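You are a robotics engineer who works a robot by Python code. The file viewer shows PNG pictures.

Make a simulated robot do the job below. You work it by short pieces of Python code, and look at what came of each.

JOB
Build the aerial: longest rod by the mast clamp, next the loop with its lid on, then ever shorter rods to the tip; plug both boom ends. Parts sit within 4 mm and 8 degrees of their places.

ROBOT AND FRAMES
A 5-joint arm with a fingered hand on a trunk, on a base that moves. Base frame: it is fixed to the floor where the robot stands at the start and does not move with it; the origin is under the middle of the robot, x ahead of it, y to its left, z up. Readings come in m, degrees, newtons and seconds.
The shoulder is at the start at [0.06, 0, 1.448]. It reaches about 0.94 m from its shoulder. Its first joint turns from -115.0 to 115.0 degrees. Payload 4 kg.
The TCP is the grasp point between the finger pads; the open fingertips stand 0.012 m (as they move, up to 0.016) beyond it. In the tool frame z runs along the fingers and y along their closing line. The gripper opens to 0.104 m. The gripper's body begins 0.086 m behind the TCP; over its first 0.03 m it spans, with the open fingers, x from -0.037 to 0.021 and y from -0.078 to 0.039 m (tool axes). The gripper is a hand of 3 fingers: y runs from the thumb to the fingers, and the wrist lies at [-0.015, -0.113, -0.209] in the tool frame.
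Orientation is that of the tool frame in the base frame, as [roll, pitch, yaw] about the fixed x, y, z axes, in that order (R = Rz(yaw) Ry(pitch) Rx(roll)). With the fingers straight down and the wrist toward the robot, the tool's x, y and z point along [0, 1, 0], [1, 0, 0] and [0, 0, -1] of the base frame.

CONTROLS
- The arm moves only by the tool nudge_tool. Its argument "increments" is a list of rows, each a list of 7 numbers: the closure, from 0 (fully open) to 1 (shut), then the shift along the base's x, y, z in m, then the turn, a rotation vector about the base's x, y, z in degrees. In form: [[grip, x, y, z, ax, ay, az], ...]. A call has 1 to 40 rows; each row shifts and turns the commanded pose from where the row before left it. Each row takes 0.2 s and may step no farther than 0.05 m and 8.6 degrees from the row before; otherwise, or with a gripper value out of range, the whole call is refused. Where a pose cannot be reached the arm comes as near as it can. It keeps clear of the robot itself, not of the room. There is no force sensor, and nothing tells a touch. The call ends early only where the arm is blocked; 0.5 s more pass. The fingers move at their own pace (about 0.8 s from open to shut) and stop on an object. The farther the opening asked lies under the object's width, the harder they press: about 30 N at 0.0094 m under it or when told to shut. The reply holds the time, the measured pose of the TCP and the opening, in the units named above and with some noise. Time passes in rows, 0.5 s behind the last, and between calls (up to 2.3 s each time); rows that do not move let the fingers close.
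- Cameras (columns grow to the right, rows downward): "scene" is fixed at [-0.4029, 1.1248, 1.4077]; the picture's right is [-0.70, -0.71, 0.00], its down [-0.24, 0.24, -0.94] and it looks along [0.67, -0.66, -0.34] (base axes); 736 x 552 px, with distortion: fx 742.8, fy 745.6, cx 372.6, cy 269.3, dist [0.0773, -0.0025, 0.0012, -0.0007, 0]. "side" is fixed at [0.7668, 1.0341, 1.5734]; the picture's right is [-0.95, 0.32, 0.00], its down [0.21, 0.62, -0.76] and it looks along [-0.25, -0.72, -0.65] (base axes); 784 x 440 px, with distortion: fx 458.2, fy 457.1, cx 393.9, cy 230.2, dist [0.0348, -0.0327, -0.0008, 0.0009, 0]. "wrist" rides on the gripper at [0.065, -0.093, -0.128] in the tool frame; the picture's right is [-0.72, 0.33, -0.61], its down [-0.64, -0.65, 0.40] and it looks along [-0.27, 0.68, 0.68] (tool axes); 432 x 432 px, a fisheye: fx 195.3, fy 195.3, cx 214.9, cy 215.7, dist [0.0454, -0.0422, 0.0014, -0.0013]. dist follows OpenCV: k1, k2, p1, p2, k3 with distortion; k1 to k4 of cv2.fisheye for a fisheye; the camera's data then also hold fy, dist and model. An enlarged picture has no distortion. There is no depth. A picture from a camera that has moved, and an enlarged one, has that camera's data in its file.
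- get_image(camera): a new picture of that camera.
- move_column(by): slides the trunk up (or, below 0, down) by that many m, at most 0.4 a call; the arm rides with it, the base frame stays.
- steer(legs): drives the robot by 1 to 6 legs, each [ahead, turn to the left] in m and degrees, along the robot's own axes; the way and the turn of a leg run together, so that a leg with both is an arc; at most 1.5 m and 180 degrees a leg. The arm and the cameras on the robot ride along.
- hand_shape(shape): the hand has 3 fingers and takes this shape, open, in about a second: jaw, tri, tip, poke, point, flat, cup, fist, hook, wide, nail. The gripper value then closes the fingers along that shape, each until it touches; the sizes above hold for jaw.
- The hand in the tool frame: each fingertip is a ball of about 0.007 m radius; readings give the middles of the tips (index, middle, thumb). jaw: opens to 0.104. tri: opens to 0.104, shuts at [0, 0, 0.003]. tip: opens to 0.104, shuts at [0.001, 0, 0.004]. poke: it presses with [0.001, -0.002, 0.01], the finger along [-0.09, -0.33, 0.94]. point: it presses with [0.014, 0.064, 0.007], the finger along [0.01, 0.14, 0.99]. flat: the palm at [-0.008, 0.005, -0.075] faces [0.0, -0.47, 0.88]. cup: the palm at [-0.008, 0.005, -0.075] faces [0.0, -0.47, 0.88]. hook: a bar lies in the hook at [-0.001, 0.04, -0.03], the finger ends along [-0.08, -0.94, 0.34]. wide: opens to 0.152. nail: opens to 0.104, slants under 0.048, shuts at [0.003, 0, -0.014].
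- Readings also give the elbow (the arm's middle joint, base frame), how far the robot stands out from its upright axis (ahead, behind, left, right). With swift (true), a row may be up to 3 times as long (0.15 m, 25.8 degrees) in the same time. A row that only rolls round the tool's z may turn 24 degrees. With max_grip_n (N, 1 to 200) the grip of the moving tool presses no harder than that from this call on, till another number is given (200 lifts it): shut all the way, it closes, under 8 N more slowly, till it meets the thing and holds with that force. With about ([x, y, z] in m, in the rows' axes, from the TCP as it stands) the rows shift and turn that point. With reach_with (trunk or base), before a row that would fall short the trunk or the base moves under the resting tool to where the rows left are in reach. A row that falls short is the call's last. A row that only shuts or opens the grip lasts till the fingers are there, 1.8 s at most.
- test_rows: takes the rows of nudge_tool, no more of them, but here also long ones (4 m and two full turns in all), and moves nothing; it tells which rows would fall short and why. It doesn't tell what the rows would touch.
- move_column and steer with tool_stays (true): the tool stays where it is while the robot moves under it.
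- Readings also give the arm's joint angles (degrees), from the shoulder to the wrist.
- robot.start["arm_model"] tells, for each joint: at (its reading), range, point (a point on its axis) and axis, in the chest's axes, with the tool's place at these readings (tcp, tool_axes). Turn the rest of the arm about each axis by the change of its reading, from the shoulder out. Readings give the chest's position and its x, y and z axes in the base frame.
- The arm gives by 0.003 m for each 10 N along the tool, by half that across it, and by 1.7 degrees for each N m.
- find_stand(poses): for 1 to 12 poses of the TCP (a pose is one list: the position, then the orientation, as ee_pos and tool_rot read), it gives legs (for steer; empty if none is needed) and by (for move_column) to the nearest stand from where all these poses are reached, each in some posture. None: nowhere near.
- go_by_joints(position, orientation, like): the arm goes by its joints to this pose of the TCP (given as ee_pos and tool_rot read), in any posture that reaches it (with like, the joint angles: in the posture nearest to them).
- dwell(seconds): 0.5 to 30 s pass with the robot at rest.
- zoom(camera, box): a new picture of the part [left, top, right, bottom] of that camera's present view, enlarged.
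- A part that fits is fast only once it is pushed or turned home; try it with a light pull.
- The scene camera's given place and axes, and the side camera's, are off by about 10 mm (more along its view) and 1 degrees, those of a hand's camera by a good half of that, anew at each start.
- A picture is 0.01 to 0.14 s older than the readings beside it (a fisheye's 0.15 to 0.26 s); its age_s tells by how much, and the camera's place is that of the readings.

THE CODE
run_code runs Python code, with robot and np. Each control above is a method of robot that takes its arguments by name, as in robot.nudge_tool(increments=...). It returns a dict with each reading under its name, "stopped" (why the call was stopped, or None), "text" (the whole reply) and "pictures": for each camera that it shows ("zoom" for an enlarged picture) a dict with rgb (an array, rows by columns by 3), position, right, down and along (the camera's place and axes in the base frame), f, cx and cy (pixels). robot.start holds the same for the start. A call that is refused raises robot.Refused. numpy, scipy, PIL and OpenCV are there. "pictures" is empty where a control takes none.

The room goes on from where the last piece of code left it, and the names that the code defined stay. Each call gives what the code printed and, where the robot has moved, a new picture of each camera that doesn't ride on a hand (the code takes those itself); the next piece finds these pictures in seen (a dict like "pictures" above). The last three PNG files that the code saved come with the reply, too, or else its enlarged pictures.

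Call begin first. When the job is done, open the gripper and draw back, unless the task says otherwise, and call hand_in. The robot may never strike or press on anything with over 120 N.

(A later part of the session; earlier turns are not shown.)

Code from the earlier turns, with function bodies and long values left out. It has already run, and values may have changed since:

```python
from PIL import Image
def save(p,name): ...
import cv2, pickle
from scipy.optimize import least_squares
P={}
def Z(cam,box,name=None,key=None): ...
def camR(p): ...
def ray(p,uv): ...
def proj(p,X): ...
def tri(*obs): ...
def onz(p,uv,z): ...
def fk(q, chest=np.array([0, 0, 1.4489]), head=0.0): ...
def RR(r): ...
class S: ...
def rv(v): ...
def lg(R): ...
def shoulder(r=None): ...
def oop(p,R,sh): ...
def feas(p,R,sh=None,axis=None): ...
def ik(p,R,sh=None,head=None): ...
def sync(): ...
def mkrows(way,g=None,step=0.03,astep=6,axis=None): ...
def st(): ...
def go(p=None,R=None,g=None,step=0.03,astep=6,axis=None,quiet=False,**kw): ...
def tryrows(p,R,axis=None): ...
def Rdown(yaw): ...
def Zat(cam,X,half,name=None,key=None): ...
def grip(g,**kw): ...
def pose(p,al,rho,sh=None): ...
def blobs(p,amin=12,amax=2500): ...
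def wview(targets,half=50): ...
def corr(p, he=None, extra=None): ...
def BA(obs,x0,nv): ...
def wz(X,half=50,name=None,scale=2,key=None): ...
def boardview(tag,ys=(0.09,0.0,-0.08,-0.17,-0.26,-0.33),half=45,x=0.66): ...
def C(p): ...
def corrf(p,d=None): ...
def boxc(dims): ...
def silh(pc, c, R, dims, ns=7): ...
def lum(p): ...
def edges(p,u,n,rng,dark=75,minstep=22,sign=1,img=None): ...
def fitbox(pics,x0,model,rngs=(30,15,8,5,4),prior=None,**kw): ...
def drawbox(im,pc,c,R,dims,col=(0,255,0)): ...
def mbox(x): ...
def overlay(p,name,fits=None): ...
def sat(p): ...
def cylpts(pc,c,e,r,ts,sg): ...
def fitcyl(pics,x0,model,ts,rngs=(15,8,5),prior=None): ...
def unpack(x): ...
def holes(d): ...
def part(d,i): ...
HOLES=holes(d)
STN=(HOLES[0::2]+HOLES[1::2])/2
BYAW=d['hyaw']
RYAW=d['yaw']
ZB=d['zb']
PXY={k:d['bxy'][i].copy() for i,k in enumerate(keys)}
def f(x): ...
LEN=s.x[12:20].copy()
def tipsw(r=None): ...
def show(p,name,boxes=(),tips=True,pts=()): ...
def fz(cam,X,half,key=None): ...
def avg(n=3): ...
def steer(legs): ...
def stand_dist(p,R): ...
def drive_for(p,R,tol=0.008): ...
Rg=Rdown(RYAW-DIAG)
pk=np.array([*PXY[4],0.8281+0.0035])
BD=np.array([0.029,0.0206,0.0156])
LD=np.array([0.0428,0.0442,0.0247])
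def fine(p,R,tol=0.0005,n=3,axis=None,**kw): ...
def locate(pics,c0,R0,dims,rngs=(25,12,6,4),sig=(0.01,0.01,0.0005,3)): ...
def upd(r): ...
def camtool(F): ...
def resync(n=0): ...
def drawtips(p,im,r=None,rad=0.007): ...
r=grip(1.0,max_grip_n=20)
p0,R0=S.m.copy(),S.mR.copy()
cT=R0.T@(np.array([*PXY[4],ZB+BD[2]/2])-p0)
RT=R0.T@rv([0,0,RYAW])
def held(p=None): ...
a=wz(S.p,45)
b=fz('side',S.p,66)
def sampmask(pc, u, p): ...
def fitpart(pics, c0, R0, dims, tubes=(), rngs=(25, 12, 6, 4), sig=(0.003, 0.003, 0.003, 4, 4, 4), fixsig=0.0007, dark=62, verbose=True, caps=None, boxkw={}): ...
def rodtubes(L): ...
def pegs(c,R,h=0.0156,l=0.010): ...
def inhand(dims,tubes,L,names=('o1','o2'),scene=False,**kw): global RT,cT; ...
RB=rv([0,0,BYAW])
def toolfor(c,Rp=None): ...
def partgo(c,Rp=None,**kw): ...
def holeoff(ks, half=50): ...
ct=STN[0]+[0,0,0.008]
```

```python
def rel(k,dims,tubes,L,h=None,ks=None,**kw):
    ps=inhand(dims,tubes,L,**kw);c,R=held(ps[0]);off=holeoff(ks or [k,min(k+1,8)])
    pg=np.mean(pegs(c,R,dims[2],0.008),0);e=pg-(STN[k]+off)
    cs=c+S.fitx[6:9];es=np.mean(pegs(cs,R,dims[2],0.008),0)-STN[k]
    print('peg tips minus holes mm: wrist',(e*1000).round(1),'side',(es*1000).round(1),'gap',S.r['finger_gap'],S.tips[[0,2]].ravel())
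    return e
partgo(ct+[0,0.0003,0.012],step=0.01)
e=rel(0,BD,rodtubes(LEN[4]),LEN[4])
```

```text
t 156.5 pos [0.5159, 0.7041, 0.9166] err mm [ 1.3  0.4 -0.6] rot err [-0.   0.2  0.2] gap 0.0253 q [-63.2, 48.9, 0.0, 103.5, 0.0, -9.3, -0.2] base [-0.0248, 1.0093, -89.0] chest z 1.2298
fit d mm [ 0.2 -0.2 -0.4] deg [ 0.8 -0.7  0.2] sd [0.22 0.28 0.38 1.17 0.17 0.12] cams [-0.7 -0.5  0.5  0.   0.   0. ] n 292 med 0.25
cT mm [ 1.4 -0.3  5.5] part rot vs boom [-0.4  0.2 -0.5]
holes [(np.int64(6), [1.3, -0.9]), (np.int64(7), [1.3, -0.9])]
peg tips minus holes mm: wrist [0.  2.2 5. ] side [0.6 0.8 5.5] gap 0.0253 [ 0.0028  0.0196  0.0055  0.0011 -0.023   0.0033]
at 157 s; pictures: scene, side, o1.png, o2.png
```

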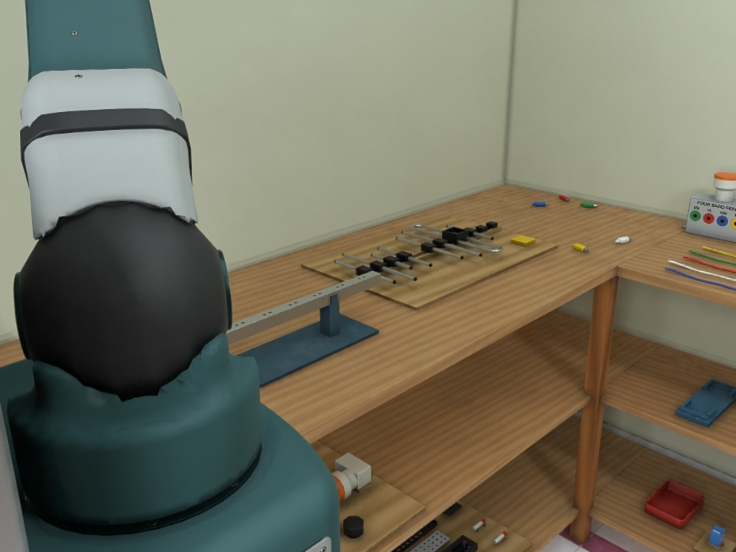

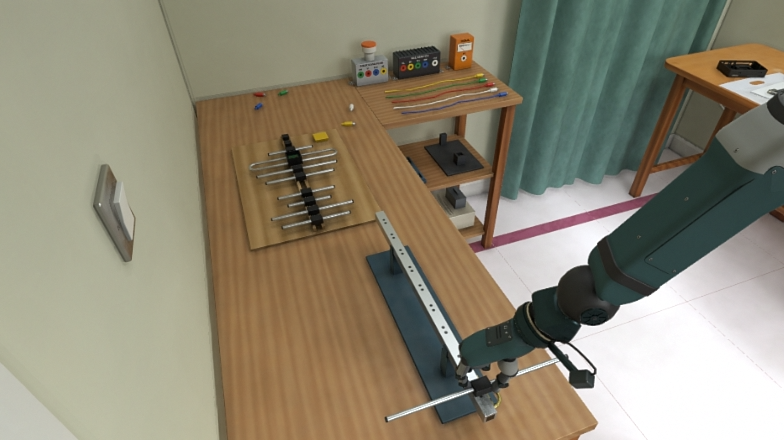

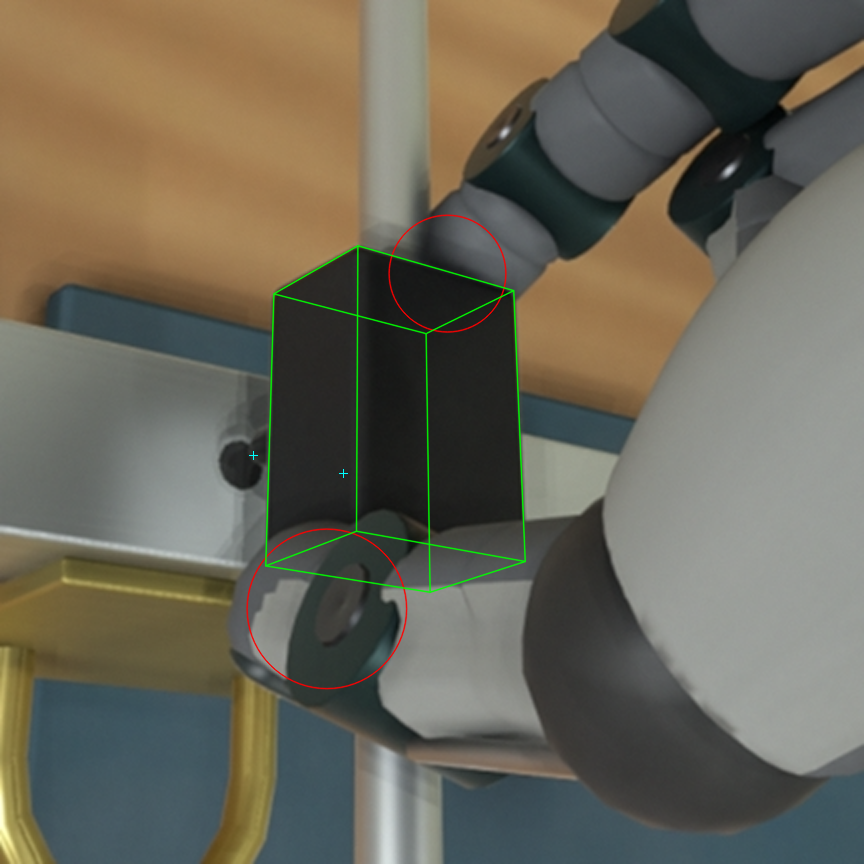

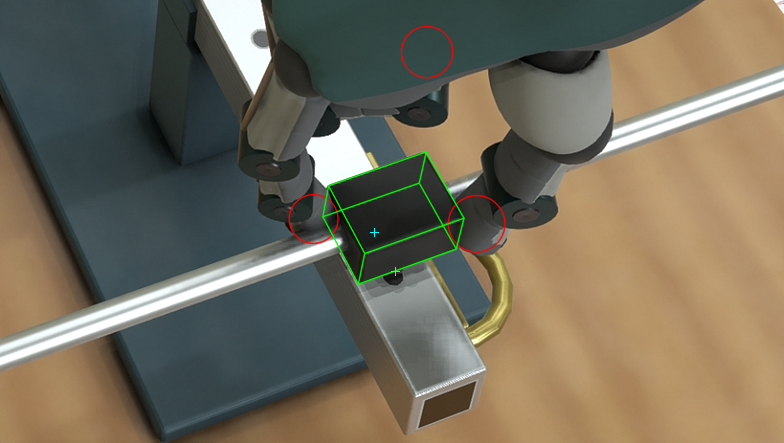

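```python
print((onz(C(P['o1'] if 'o1' in P else S.fitdata[0][1]),(240,465),STN[0][2])-HOLES[0])*1000)
def nud(d,step=0.002,g=None,rot=None,**kw):
    d=np.array(d,float);n=max(1,int(np.ceil(np.linalg.norm(d)/step-1e-9)))
    if g is not None:S.g=g
    rows,pl,Rl=mkrows([(S.p+d,S.R if rot is None else rv(rot)@S.R)],step=step)
    r=upd(robot.nudge_tool(increments=rows,**kw));S.p,S.R=pl,Rl
    return r
pa=S.p.copy()
nud([-0.0004,-0.0008,0]);nud([0,0,-0.008]);print('cmd',S.p-pa)
e=rel(0,BD,rodtubes(LEN[4]),LEN[4]);print('moved',S.m-pa)
```

```text
[1.0483 0.9519 0.    ]
cmd [-0.0004 -0.0008 -0.008 ]
fit d mm [0.2 0.7 0.2] deg [ 0.8 -0.7 -1.7] sd [0.22 0.28 0.38 1.14 0.19 0.12] cams [-0.1  0.   0.1  0.   0.   0. ] n 296 med 0.23
cT mm [ 2.1 -0.4  5.3] part rot vs boom [ 0.3 -0.5 -2.3]
holes [(np.int64(6), [0.3, -0.6]), (np.int64(7), [0.3, -0.6])]
peg tips minus holes mm: wrist [ 0.2 -0.1 -3.7] side [ 0.4 -0.7 -3.7] gap 0.0253 [ 0.0017  0.0195  0.0039  0.0028 -0.0227  0.0036]
moved [-0.0014 -0.0027 -0.0081]
at 159 s; pictures: scene, side, o1.png, o2.png
```

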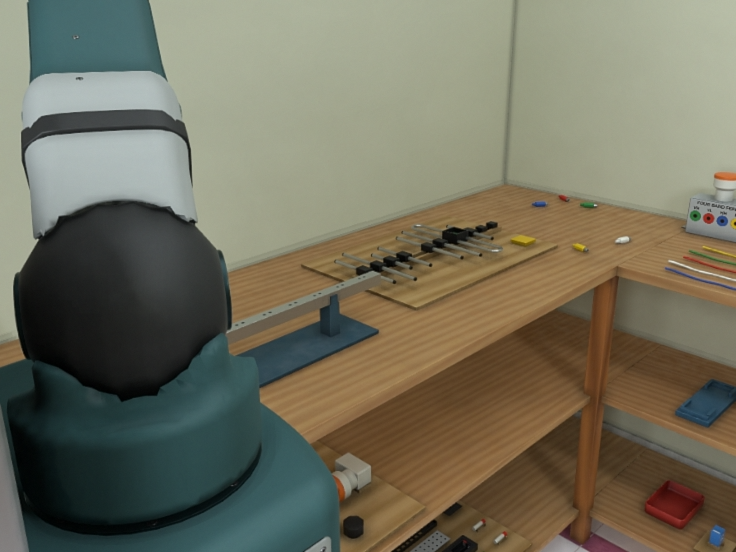

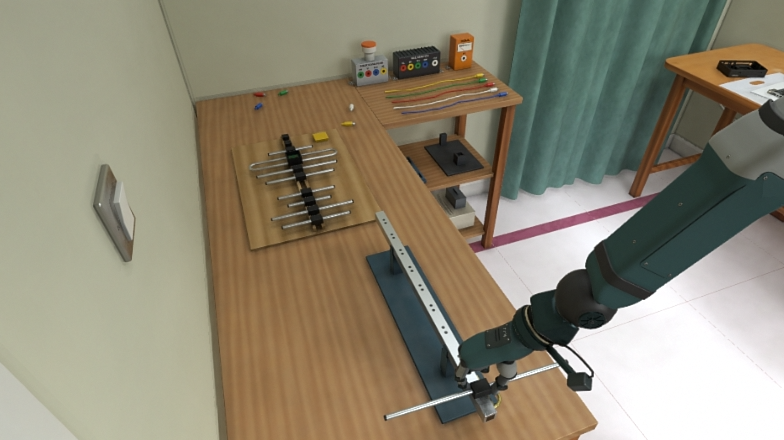

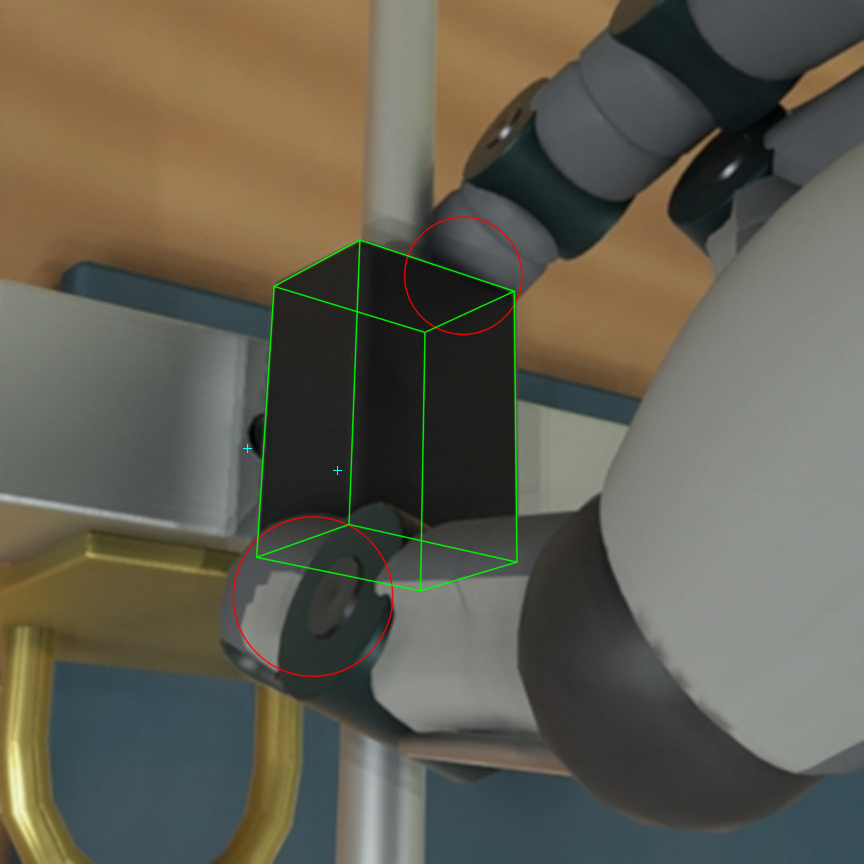

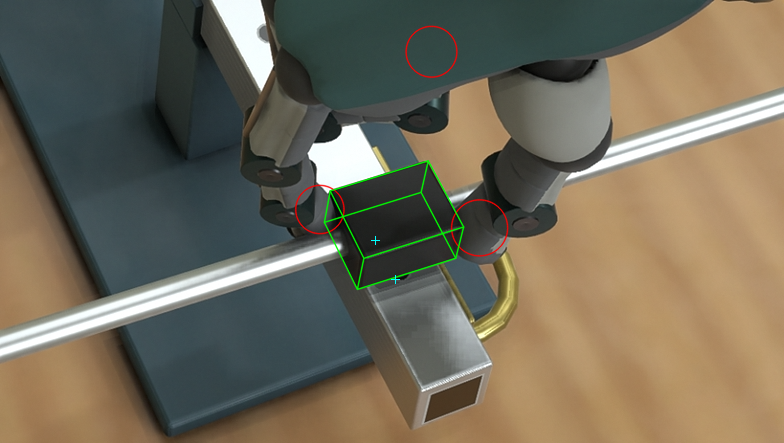

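```python
pa=S.p.copy()
nud([0,0,-0.006],step=0.0015)
e=rel(0,BD,rodtubes(LEN[4]),LEN[4]);print('moved',S.m-pa)
```

```text
fit d mm [-0.1  0.2  0.2] deg [-1.1  0.5  0.3] sd [0.22 0.28 0.38 1.21 0.18 0.12] cams [ 0.   0.2 -0.1  0.   0.   0. ] n 287 med 0.22
cT mm [ 2.3 -0.6  5.1] part rot vs boom [-0.9 -0.1 -2. ]
holes [(np.int64(6), [-0.2, -0.3]), (np.int64(7), [-0.3, -0.4])]
peg tips minus holes mm: wrist [ 0.5 -0.5 -8.7] side [ 0.2 -0.7 -8.8] gap 0.0256 [ 0.0017  0.0195  0.0039  0.0028 -0.0227  0.0036]
moved [ 0.0013  0.0004 -0.005 ]
at 161 s; pictures: scene, side, o1.png, o2.png
```

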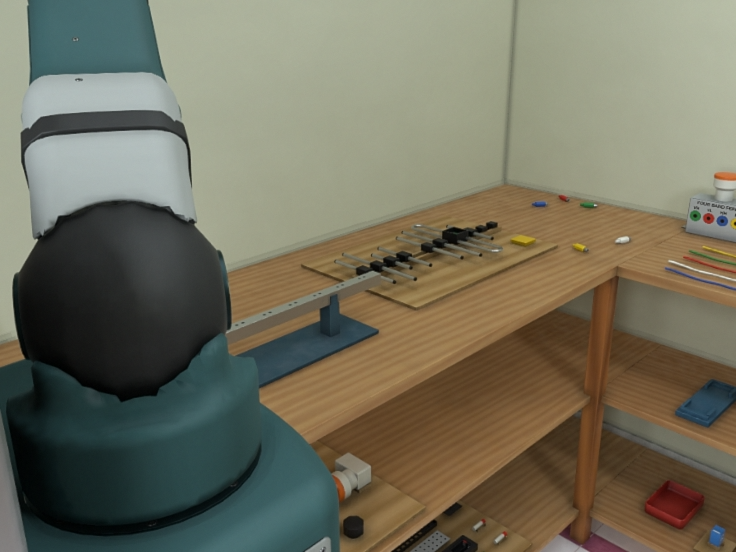

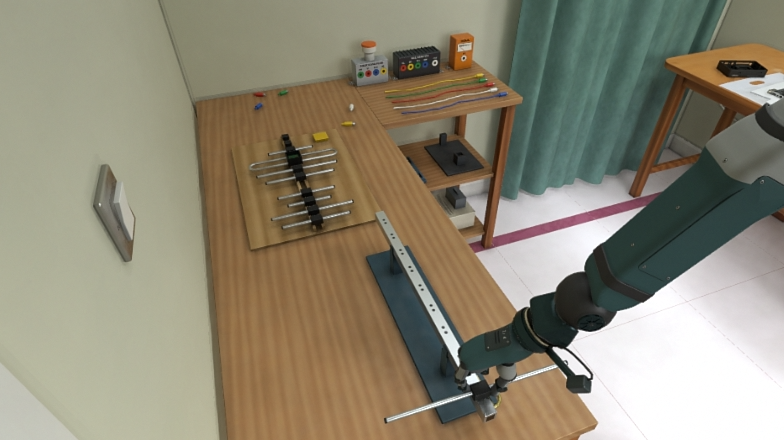

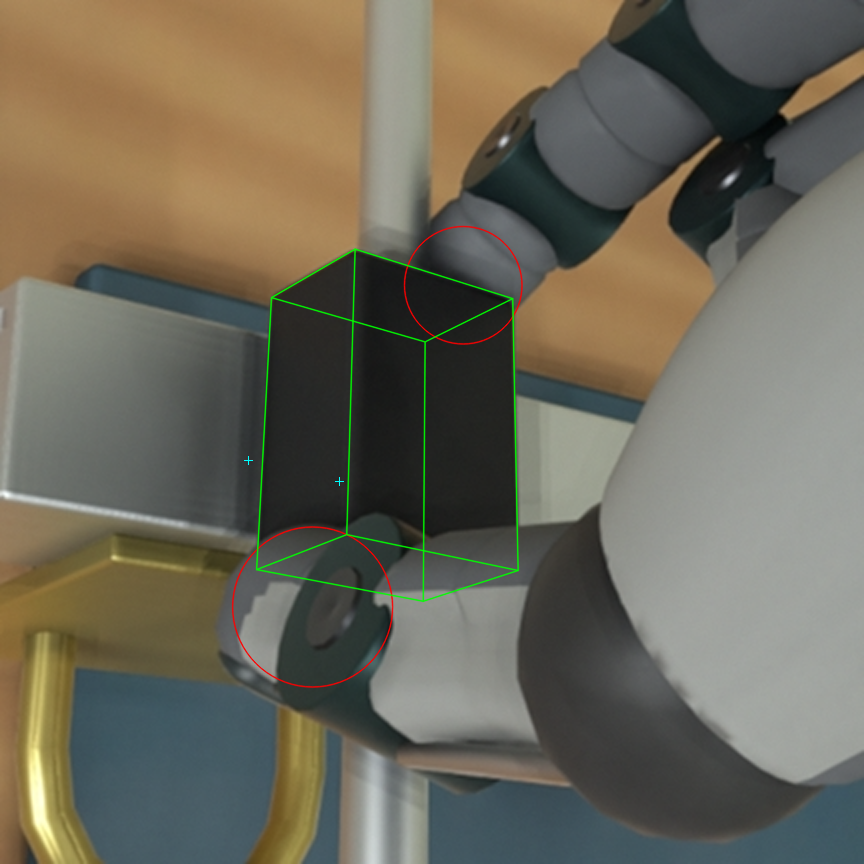

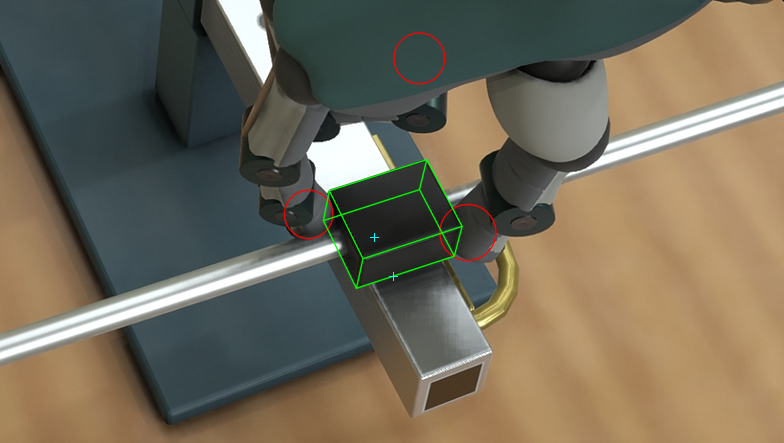

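```python
pa=S.p.copy()
nud([0,0,-0.005],step=0.0015)
e=rel(0,BD,rodtubes(LEN[4]),LEN[4]);print('pressed: moved',S.m-pa);pb=S.p.copy()
nud([0,0,0.005],step=0.0015)
e=rel(0,BD,rodtubes(LEN[4]),LEN[4]);print('eased: moved',S.m-pa)
```

```text
fit d mm [-0.6  0.3  0.9] deg [-0.5  0.5 -0.1] sd [0.22 0.28 0.38 1.22 0.18 0.12] cams [-0.5 -0.3  0.4  0.   0.   0. ] n 283 med 0.23
cT mm [ 2.2 -1.3  4.2] part rot vs boom [-1.3  0.3 -2.1]
holes [(np.int64(6), [0.5, 1.1]), (np.int64(7), [0.5, 1.2])]
peg tips minus holes mm: wrist [ 0.3 -1.4 -8.8] side [ 0.3 -0.6 -8.4] gap 0.0262 [ 0.0022  0.0183  0.0036  0.0028 -0.0227  0.0036]
pressed: moved [-0.0003 -0.0001 -0.0009]
fit d mm [-0.2  0.4  0. ] deg [ 0.1 -0.3  0. ] sd [0.24 0.3  0.4  1.27 0.19 0.12] cams [-1.   0.2  0.3  0.   0.   0. ] n 279 med 0.23
cT mm [ 2.5 -1.6  4.2] part rot vs boom [-1.2  0.2 -2. ]
holes [(np.int64(6), [2.0, -0.7]), (np.int64(7), [2.1, -0.7])]
peg tips minus holes mm: wrist [-0.4  0.4 -7.7] side [ 0.7 -0.1 -7.4] gap 0.0258 [ 0.0024  0.0201  0.004   0.0028 -0.0227  0.0036]
eased: moved [ 0.0007  0.0004 -0.0004]
at 164 s; pictures: scene, side, o1.png, o2.png
```

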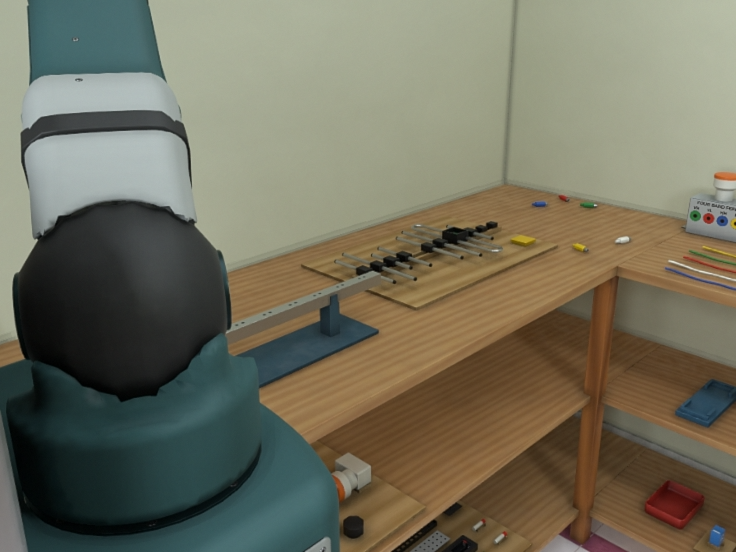

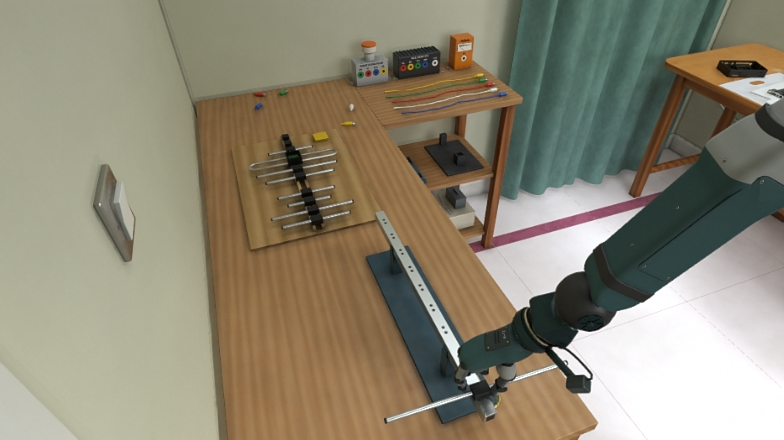

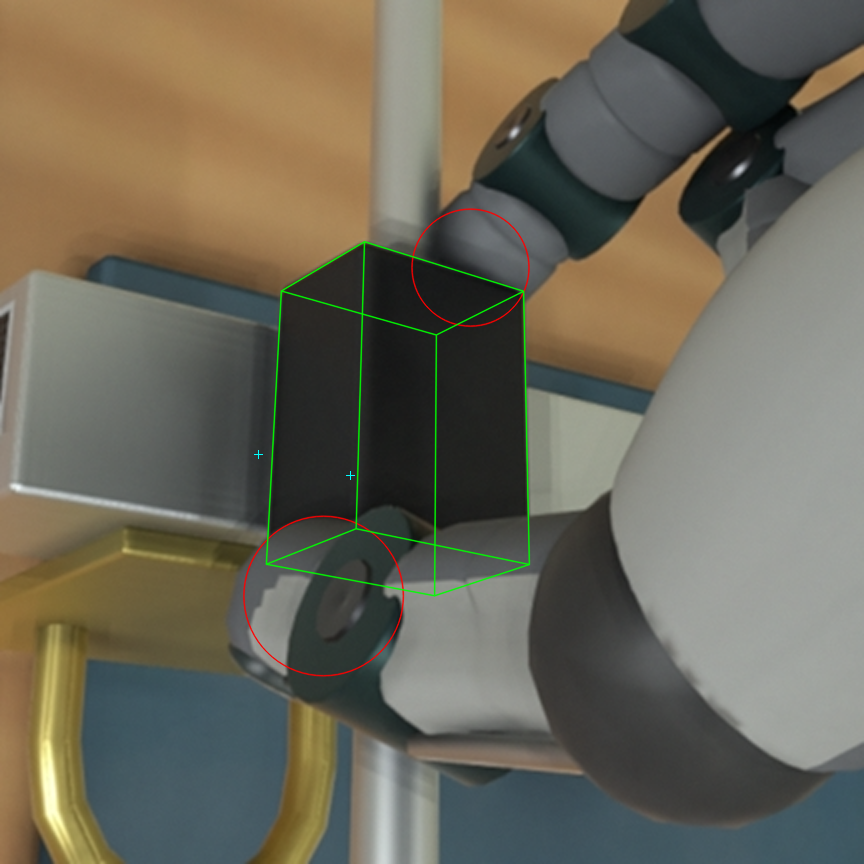

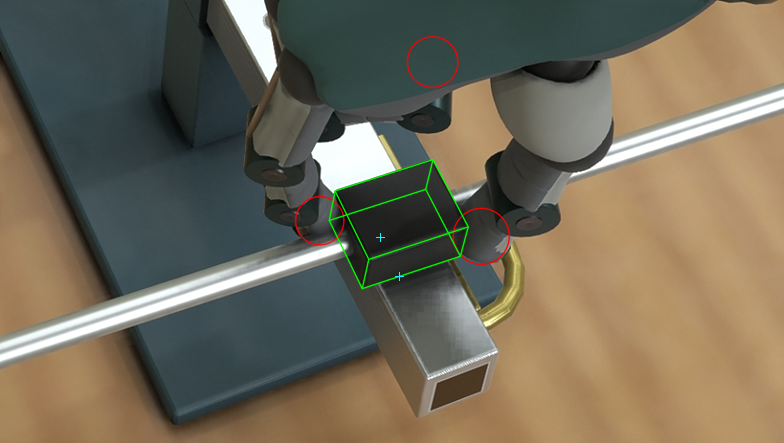

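```python
def fbox(cam,X,half):
    pc=dict(robot.start['pictures'][cam]);pc['cam']=cam
    u,v=proj(corrf(pc),np.array(X,float))[0];H,W=pc['rgb'].shape[:2];hw=half;hh=half*H/W
    u=np.clip(u,hw,W-hw);v=np.clip(v,hh,H-hh);return [round(u-hw),round(v-hh),round(u+hw),round(v+hh)]
def track(p0,p1,X,w=22):
    u,v=np.round(proj(C(p0),X)[0]).astype(int);g0=lum(p0);g1=lum(p1);m=w+25
    g0=cv2.copyMakeBorder(g0,m,m,m,m,cv2.BORDER_REPLICATE);g1=cv2.copyMakeBorder(g1,m,m,m,m,cv2.BORDER_REPLICATE);u+=m;v+=m
    t=g0[v-w:v+w,u-w:u+w];s_=g1[v-m:v+m,u-m:u+m];r=cv2.matchTemplate(s_,t,cv2.TM_CCOEFF_NORMED);r=cv2.resize(r,None,fx=8,fy=8,interpolation=cv2.INTER_CUBIC)
    j,i=np.unravel_index(r.argmax(),r.shape);d=np.array([(i+.5)/8-.5-25,(j+.5)/8-.5-25])
    zpx=(proj(C(p0),X+[0,0,0.001])-proj(C(p0),X))[0]
    return d.round(1),round(float(d@zpx/(zpx@zpx)),2),round(float(r.max()),2)
def pulltest(X,up=0.003):
    bx_=fbox('side',X,66);p0=Z('side',bx_);pa=S.p.copy()
    nud([0,0,up],step=0.0015);p1=Z('side',bx_);print('pull: px, rise mm, match',track(p0,p1,X),'tcp',(np.array(S.r['ee_pos'])-pa)*1000)
    nud([0,0,-up],step=0.0015);p2=Z('side',bx_);print('back:',track(p0,p2,X))
    return p0,p1
c,R=held();X=c+R[:,0]*LEN[4]/2
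p0,p1=pulltest(X,0.0035)
Image.fromarray(np.vstack([p0['rgb'],p1['rgb']])).save('o1.png')
```

```text
pull: px, rise mm, match (array([0.1, 0.1]), -0.03, 1.0) tcp [-1.0078  0.9971  0.3032]
back: (array([ 0.1, -0.2]), 0.1, 1.0)
at 166 s; pictures: scene, side, o1.png
```

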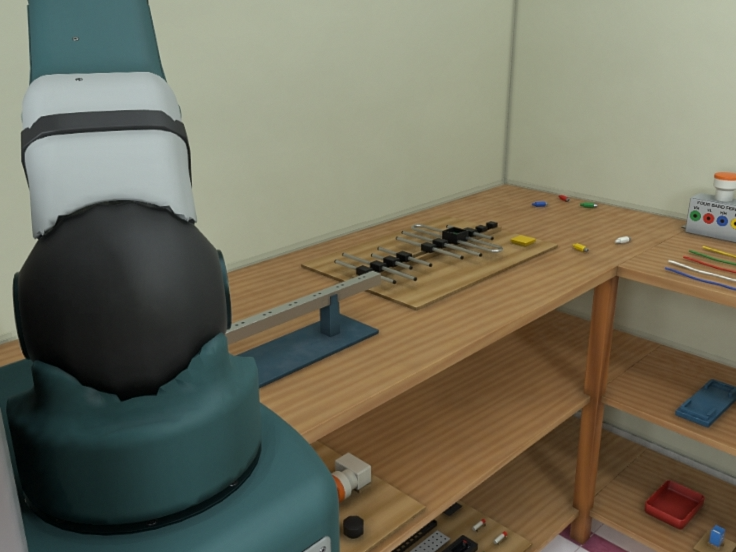

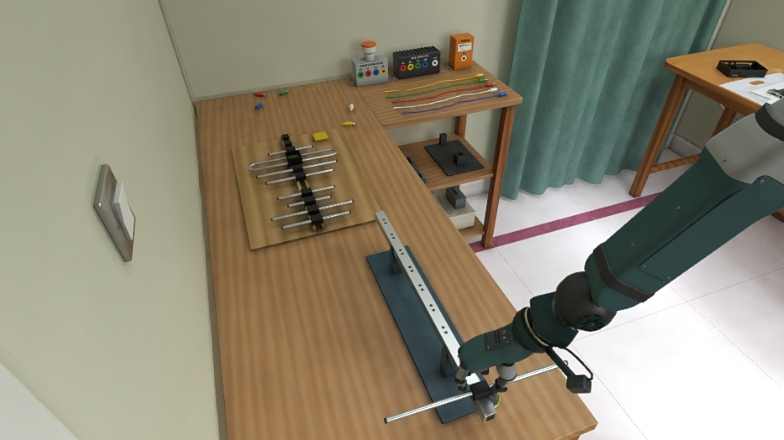

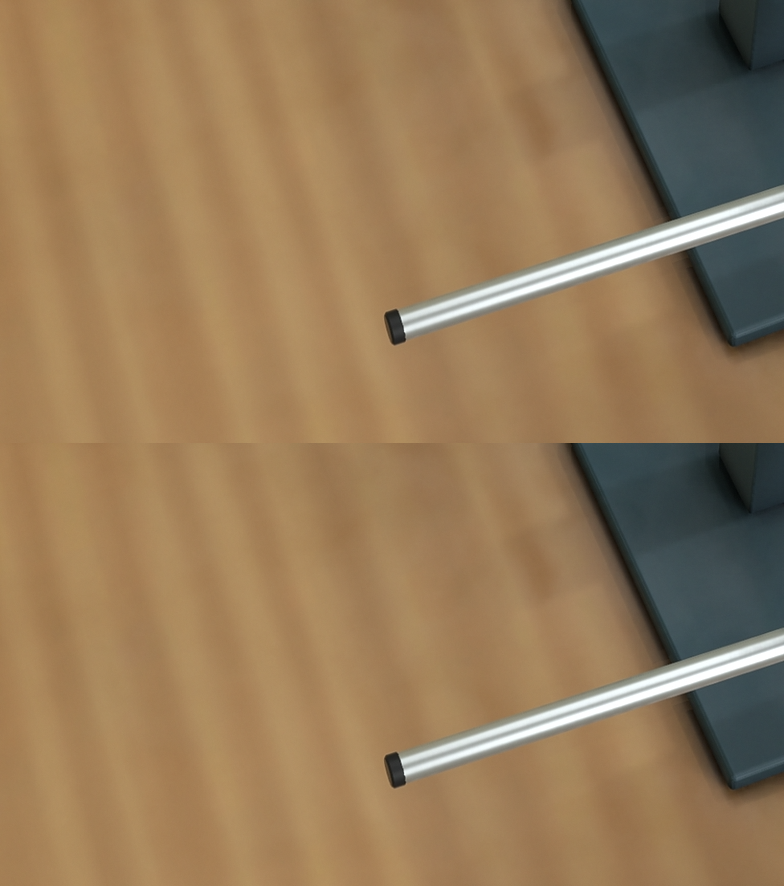

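```python
grip(0.5);resync();go(S.p+[0,0,0.03],step=0.008,quiet=True);resync()
def checkpart(k,dims,tubes,L,scene=False,name='o1',wrist=True):
    c0=STN[k]+[0,0,dims[2]/2+0.0002];ps=[]
    if wrist:
        ps=[wz(c0,45)]+[wz(c0+s_*RB[:,0]*min(0.085,L/2-0.02),55) for s_ in(-1,1)]
    ps.append(fz('side',c0,66))
    if scene:ps.append(fz('scene',c0,62))
    c,R=fitpart(ps,c0,RB,dims,tubes,rngs=(40,25,12,6,4));print('sits: off mm',((c-c0)*1000).round(1),'deg',lg(R@RB.T).round(1))
    show(ps[0],name,[(c,R,dims)],tips=False);return c,R
checkpart(0,BD,rodtubes(LEN[4]),LEN[4])
go(S.p+[0,0,0.06],quiet=True)
```

```text
fit d mm [0.1 1.8 0.3] deg [-0.8  0.5 -2.2] sd [0.13 0.2  0.33 1.33 0.36 0.19] cams [ 0.8 -1.4  0.4  0.   0.   0. ] n 321 med 0.24
sits: off mm [0.1 1.8 0.3] deg [-0.8  0.5 -2.2]
at 170 s; pictures: scene, side, o1.png
```

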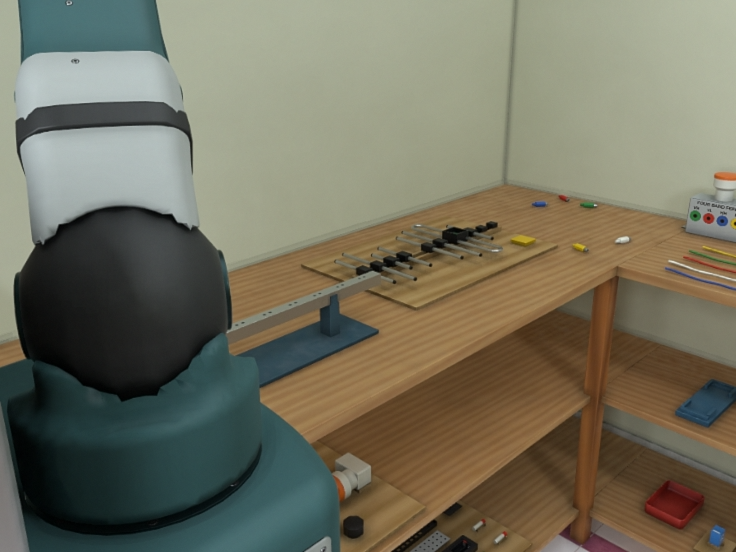

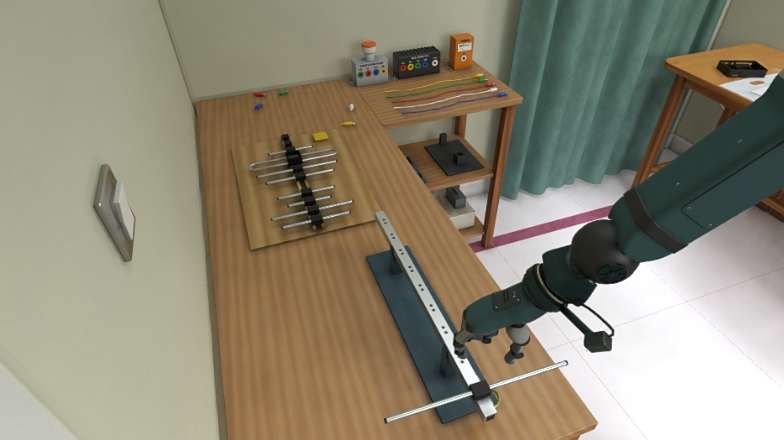

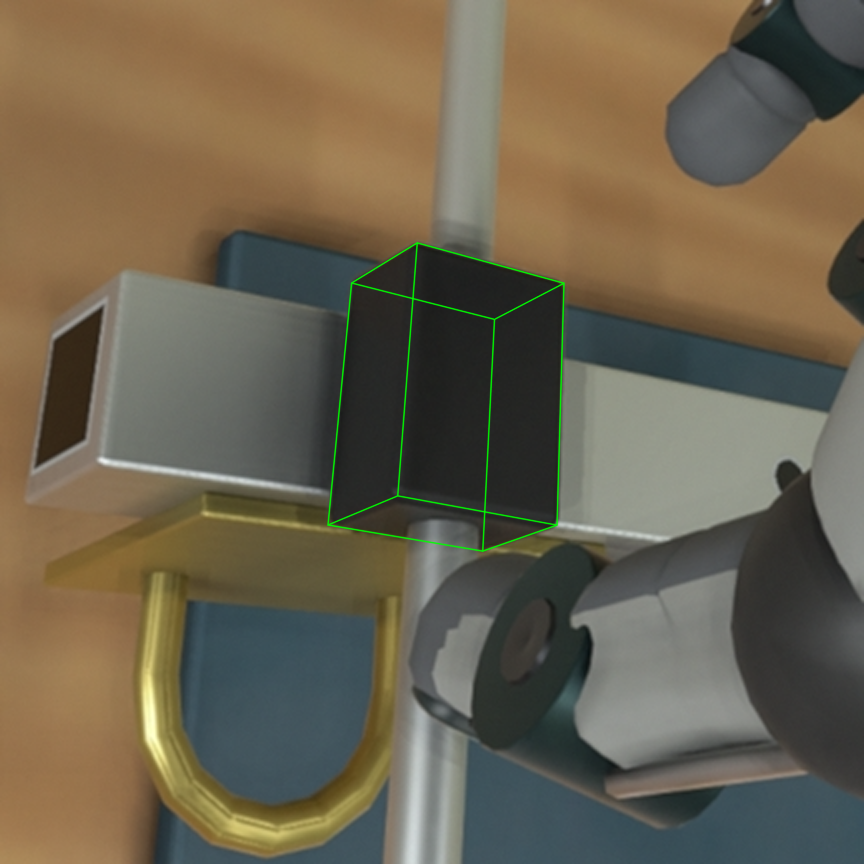

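```python
go(S.p+[0,0,0.02],quiet=True)
steer([[0.9,0]])
steer([[S.r['robot x, y, heading'][1]+0.05,0]])
upd(robot.hand_shape(shape='tri'));S.g=0;resync()
pl_=np.array([*PXY['loop'],0.8395+0.003])
R0=Rdown(RYAW);Rl=feas(pl_,R0,axis=R0[:,1]);print(lg(Rl@R0.T),ik(pl_,Rl))
print(tryrows(pl_+[0,0,0.08],Rl));print(S.r['text'])
```

```text
base [-0.0172, 0.1084, -89.6] tcp [ 0.5192 -0.2059  1.0135]
base [-0.0178, -0.0496, -90.3] tcp [ 0.5179 -0.3668  1.0132]
[-7.3021 -0.1235 -0.    ] (array([-81.7,  69.5,  73.7,  -0.8, -12. ]), 0.0, 0.6)
every row is in reach
fingertips at the last pose, as now bent (base frame): [[0.723, -0.197, 0.918], [0.724, -0.214, 0.919], [0.606, -0.207, 0.92]]
clock: 179.6
ee_pos: [0.5154, -0.3681, 1.0123]
tool_rot: [-179.9, 0.3, 63.1]
finger_gap: 0.1021
shape: tri
fingertips: [[0.0087, 0.0584, 0.0036], [-0.0092, 0.0586, 0.004], [0.0003, -0.0592, 0.0018]]
joint angles: [-62.9, 36.4, 0.0, 105.9, 0.0, 0.8, -0.4]
elbow: [0.1904, -0.2158, 1.4781]
trunk travel left (down, up): [-0.742, 0.248]
robot x, y, heading: [-0.0178, -0.0495, -90.3]
stands out: [0.366, 0.286, 0.601, 0.326]
chest position: [-0.0156, -0.0501, 1.2296]
chest axes: [[-0.0019, -1.0, 0.0], [1.0, -0.0019, -0.0002], [0.0002, 0.0, 1.0]]
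at 180 s; pictures: scene, side
```

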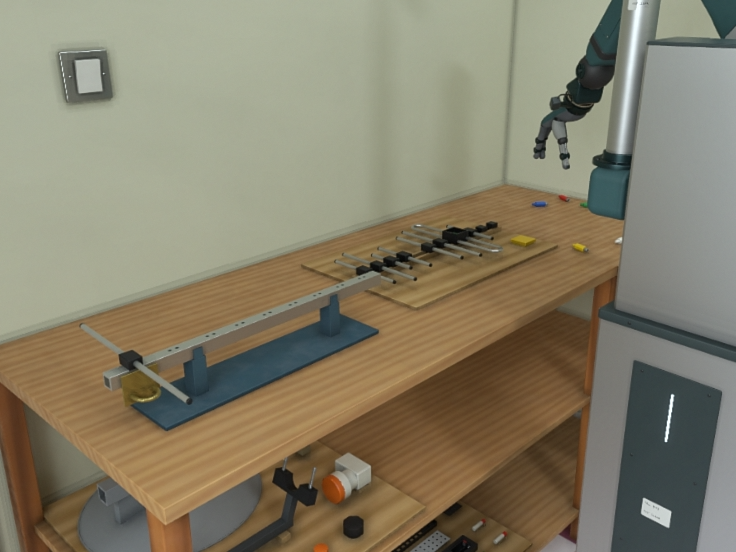

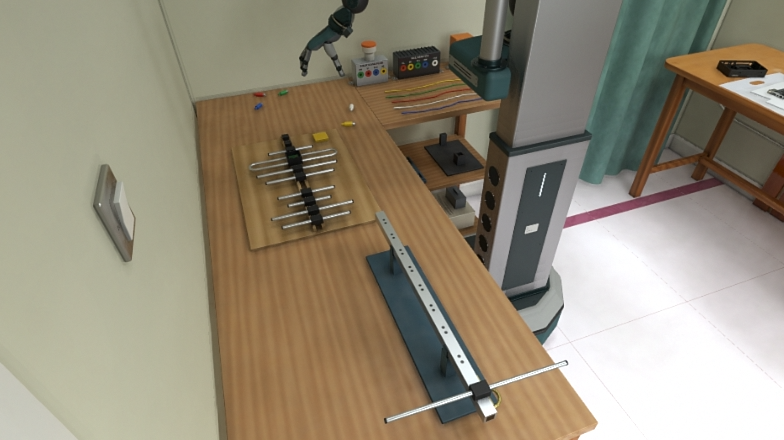

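```python
LIDV=[]
lid0=np.array([0.5577,-0.3328,0.815])
for q in [([0.53,-0.40,0.92],37,0),([0.60,-0.40,0.92],15,0),([0.60,-0.32,0.92],25,-60)]:
    p,R=pose(*q);go(p,R,quiet=True);resync();LIDV.append(wz(lid0,45))
Image.fromarray(np.hstack([cv2.resize(z['rgb'],(600,600)) for z in LIDV])).save('o1.png')
go(pl_+[0,0,0.08],Rl,g=0.42,quiet=True);resync();go(pl_+[0,0,0.03],Rl);resync();print(S.tips)
cl=np.array([*PXY['loop'],ZB+LD[2]/2]);a=wz(cl,55);print(locate([a],cl,rv([0,0,RYAW]),LD));show(a,'o2',[(cl,rv([0,0,RYAW]),LD)])
```

```text
t 191.5 pos [0.6659, -0.2063, 0.873] err mm [-0.7 -1.5  0.5] rot err [ 0.1  0.4 -0.1] gap 0.0595 q [-81.4, 65.2, 0.0, 76.2, 0.0, 1.3, -11.9] base [-0.0178, -0.0495, -90.3] chest z 1.2297
[[ 0.0083  0.0372  0.0041]
 [-0.0091  0.0366  0.0043]
 [ 0.     -0.0377  0.0025]]
(array([-0.0008, -0.0003,  0.0004, -0.2178]), 1, 0.3178995348627688, 57)
at 192 s; pictures: scene, side, o1.png, o2.png
```

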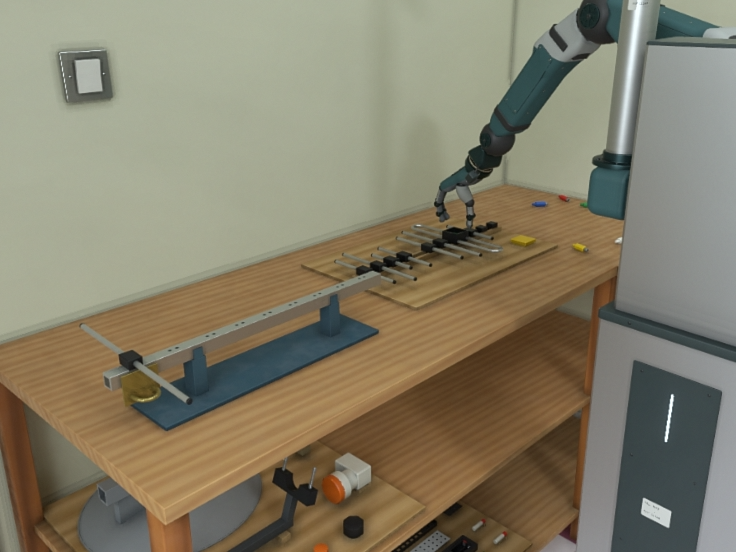

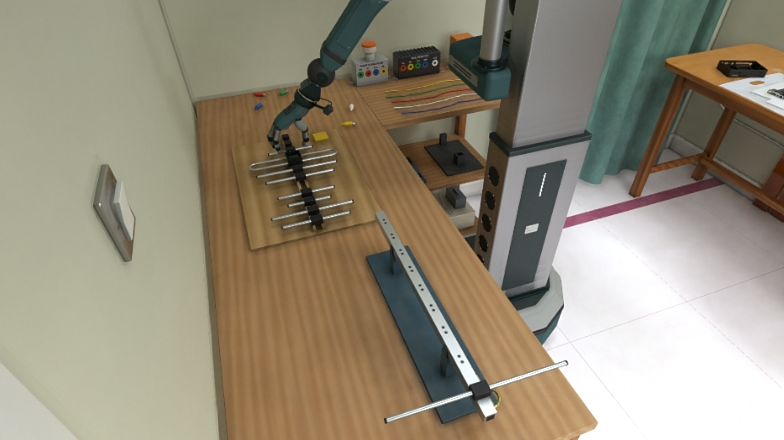

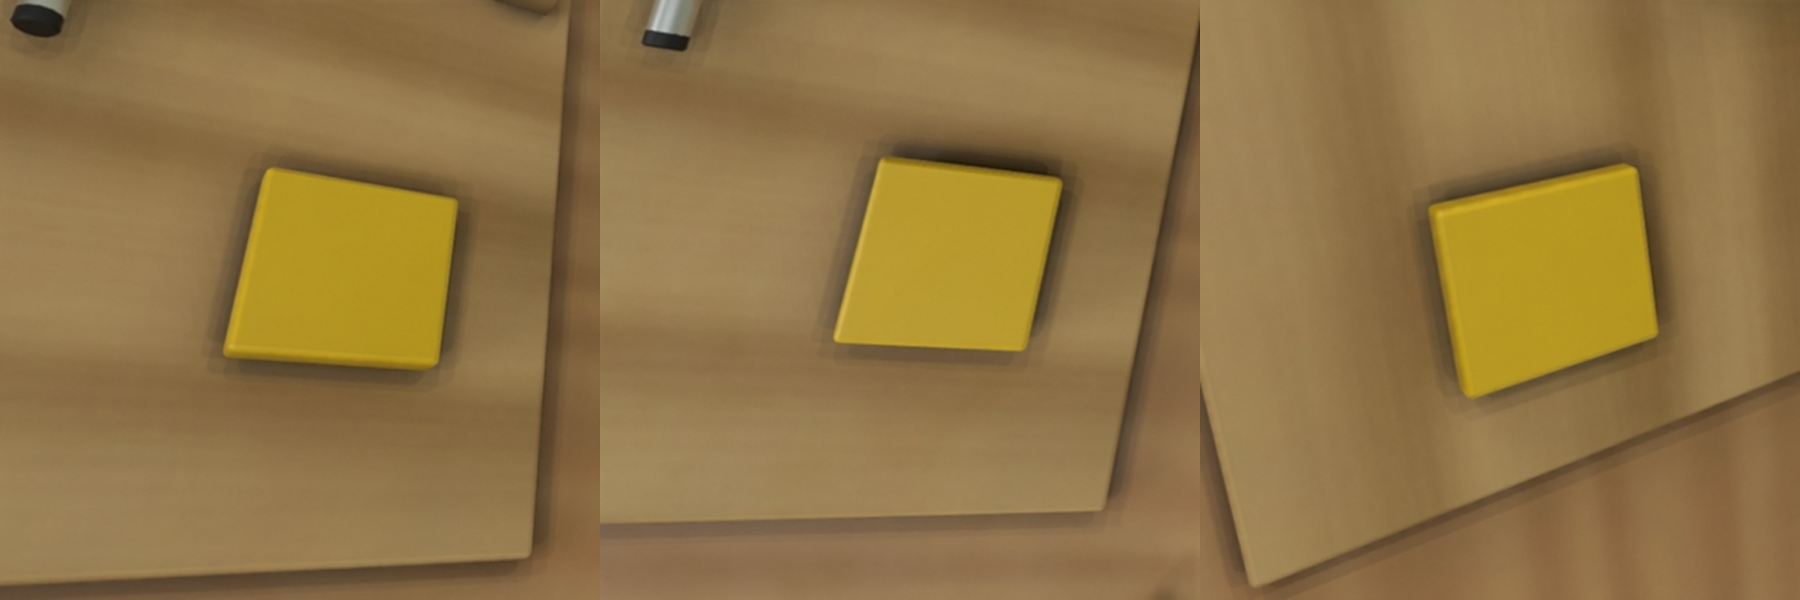

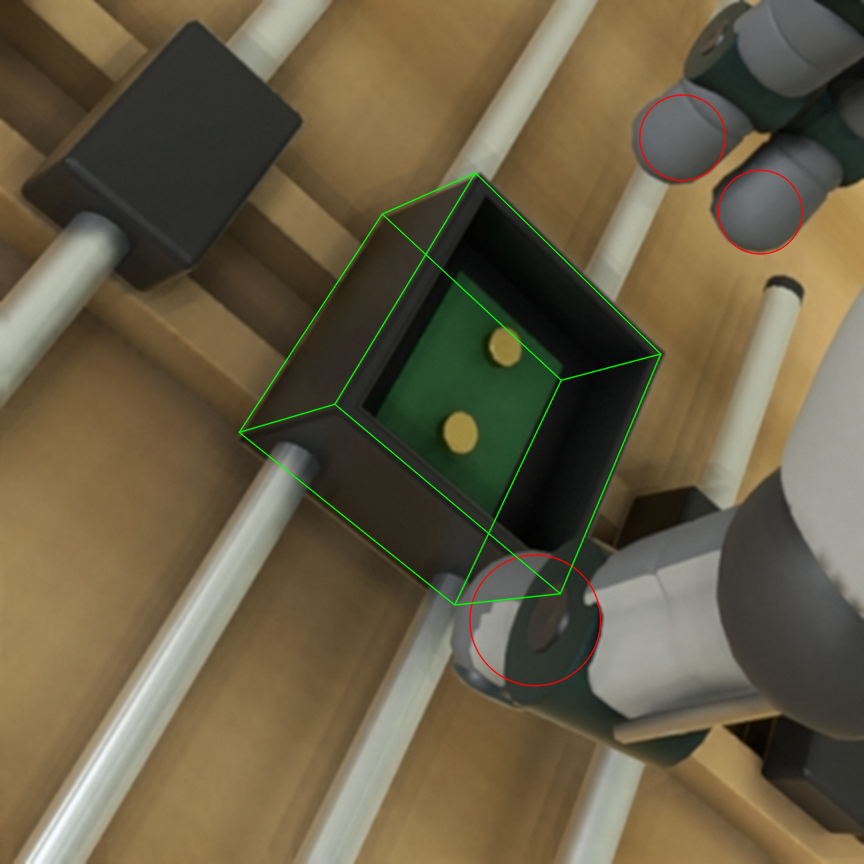

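```python
pg=np.array([*PXY['loop'],0.8388])-Rl@[0,0,0.0035]
go(pg+[0,0,0.012],Rl,step=0.01,quiet=True);resync();go(pg,Rl,step=0.006);resync();print((S.m-pg)*1000)
r=grip(1.0,max_grip_n=7);r=grip(1.0,max_grip_n=20);resync();print(r['finger_gap'],S.tips,(S.m-pg)*1000)
cT=S.mR.T@(cl-S.m);RT=S.mR.T@rv([0,0,RYAW])
a=wz(cl,55);show(a,'o3',[(cl,rv([0,0,RYAW]),LD)])
go(S.p+[0,0,0.02],step=0.005,quiet=True);go(S.p+[0,0,0.05],step=0.015)
ts=np.r_[-np.arange(0.028,0.10,0.004),np.arange(0.028,0.10,0.004)]
LT=[((0,s_*0.016,-0.0035),0.0035,ts) for s_ in(-1,1)]
inhand(LD,LT,0.24);print(S.tips)
```

```text
t 194.2 pos [0.6671, -0.206, 0.8417] err mm [ 0.5 -1.7 -0.6] rot err [-0.  0.  0.] gap 0.0595 q [-81.6, 69.6, 0.0, 73.4, 0.0, -0.5, -12.0] base [-0.0178, -0.0495, -90.3] chest z 1.2297
[ 0.7659  0.1791 -0.8937]
0.0376 [[ 0.0091  0.0254  0.0045]
 [-0.0089  0.0259  0.0036]
 [-0.0003 -0.028   0.0031]] [ 0.8052  0.1765 -1.0525]
t 199.6 pos [0.6657, -0.204, 0.9136] err mm [-1.7  0.1  2.4] rot err [ 0.1 -0.   0.2] gap 0.037 q [-81.7, 60.1, 0.0, 79.0, 0.0, 3.3, -11.9] base [-0.0178, -0.0495, -90.3] chest z 1.2297
fit d mm [-0.4  0.8 -0.5] deg [-2.5  0.4 -0.1] sd [0.26 0.14 0.25 0.28 0.12 0.09] cams [-1.3  0.3 -0.5  0.   0.   0. ] n 367 med 0.55
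cT mm [ 1.4 -1.2  9.2] part rot vs boom [-2.5  0.3 -0.2]
[[ 0.0091  0.0254  0.0045]
 [-0.0089  0.0259  0.0036]
 [-0.0003 -0.028   0.0031]]
at 200 s; pictures: scene, side, o3.png, o1.png, o2.png
```

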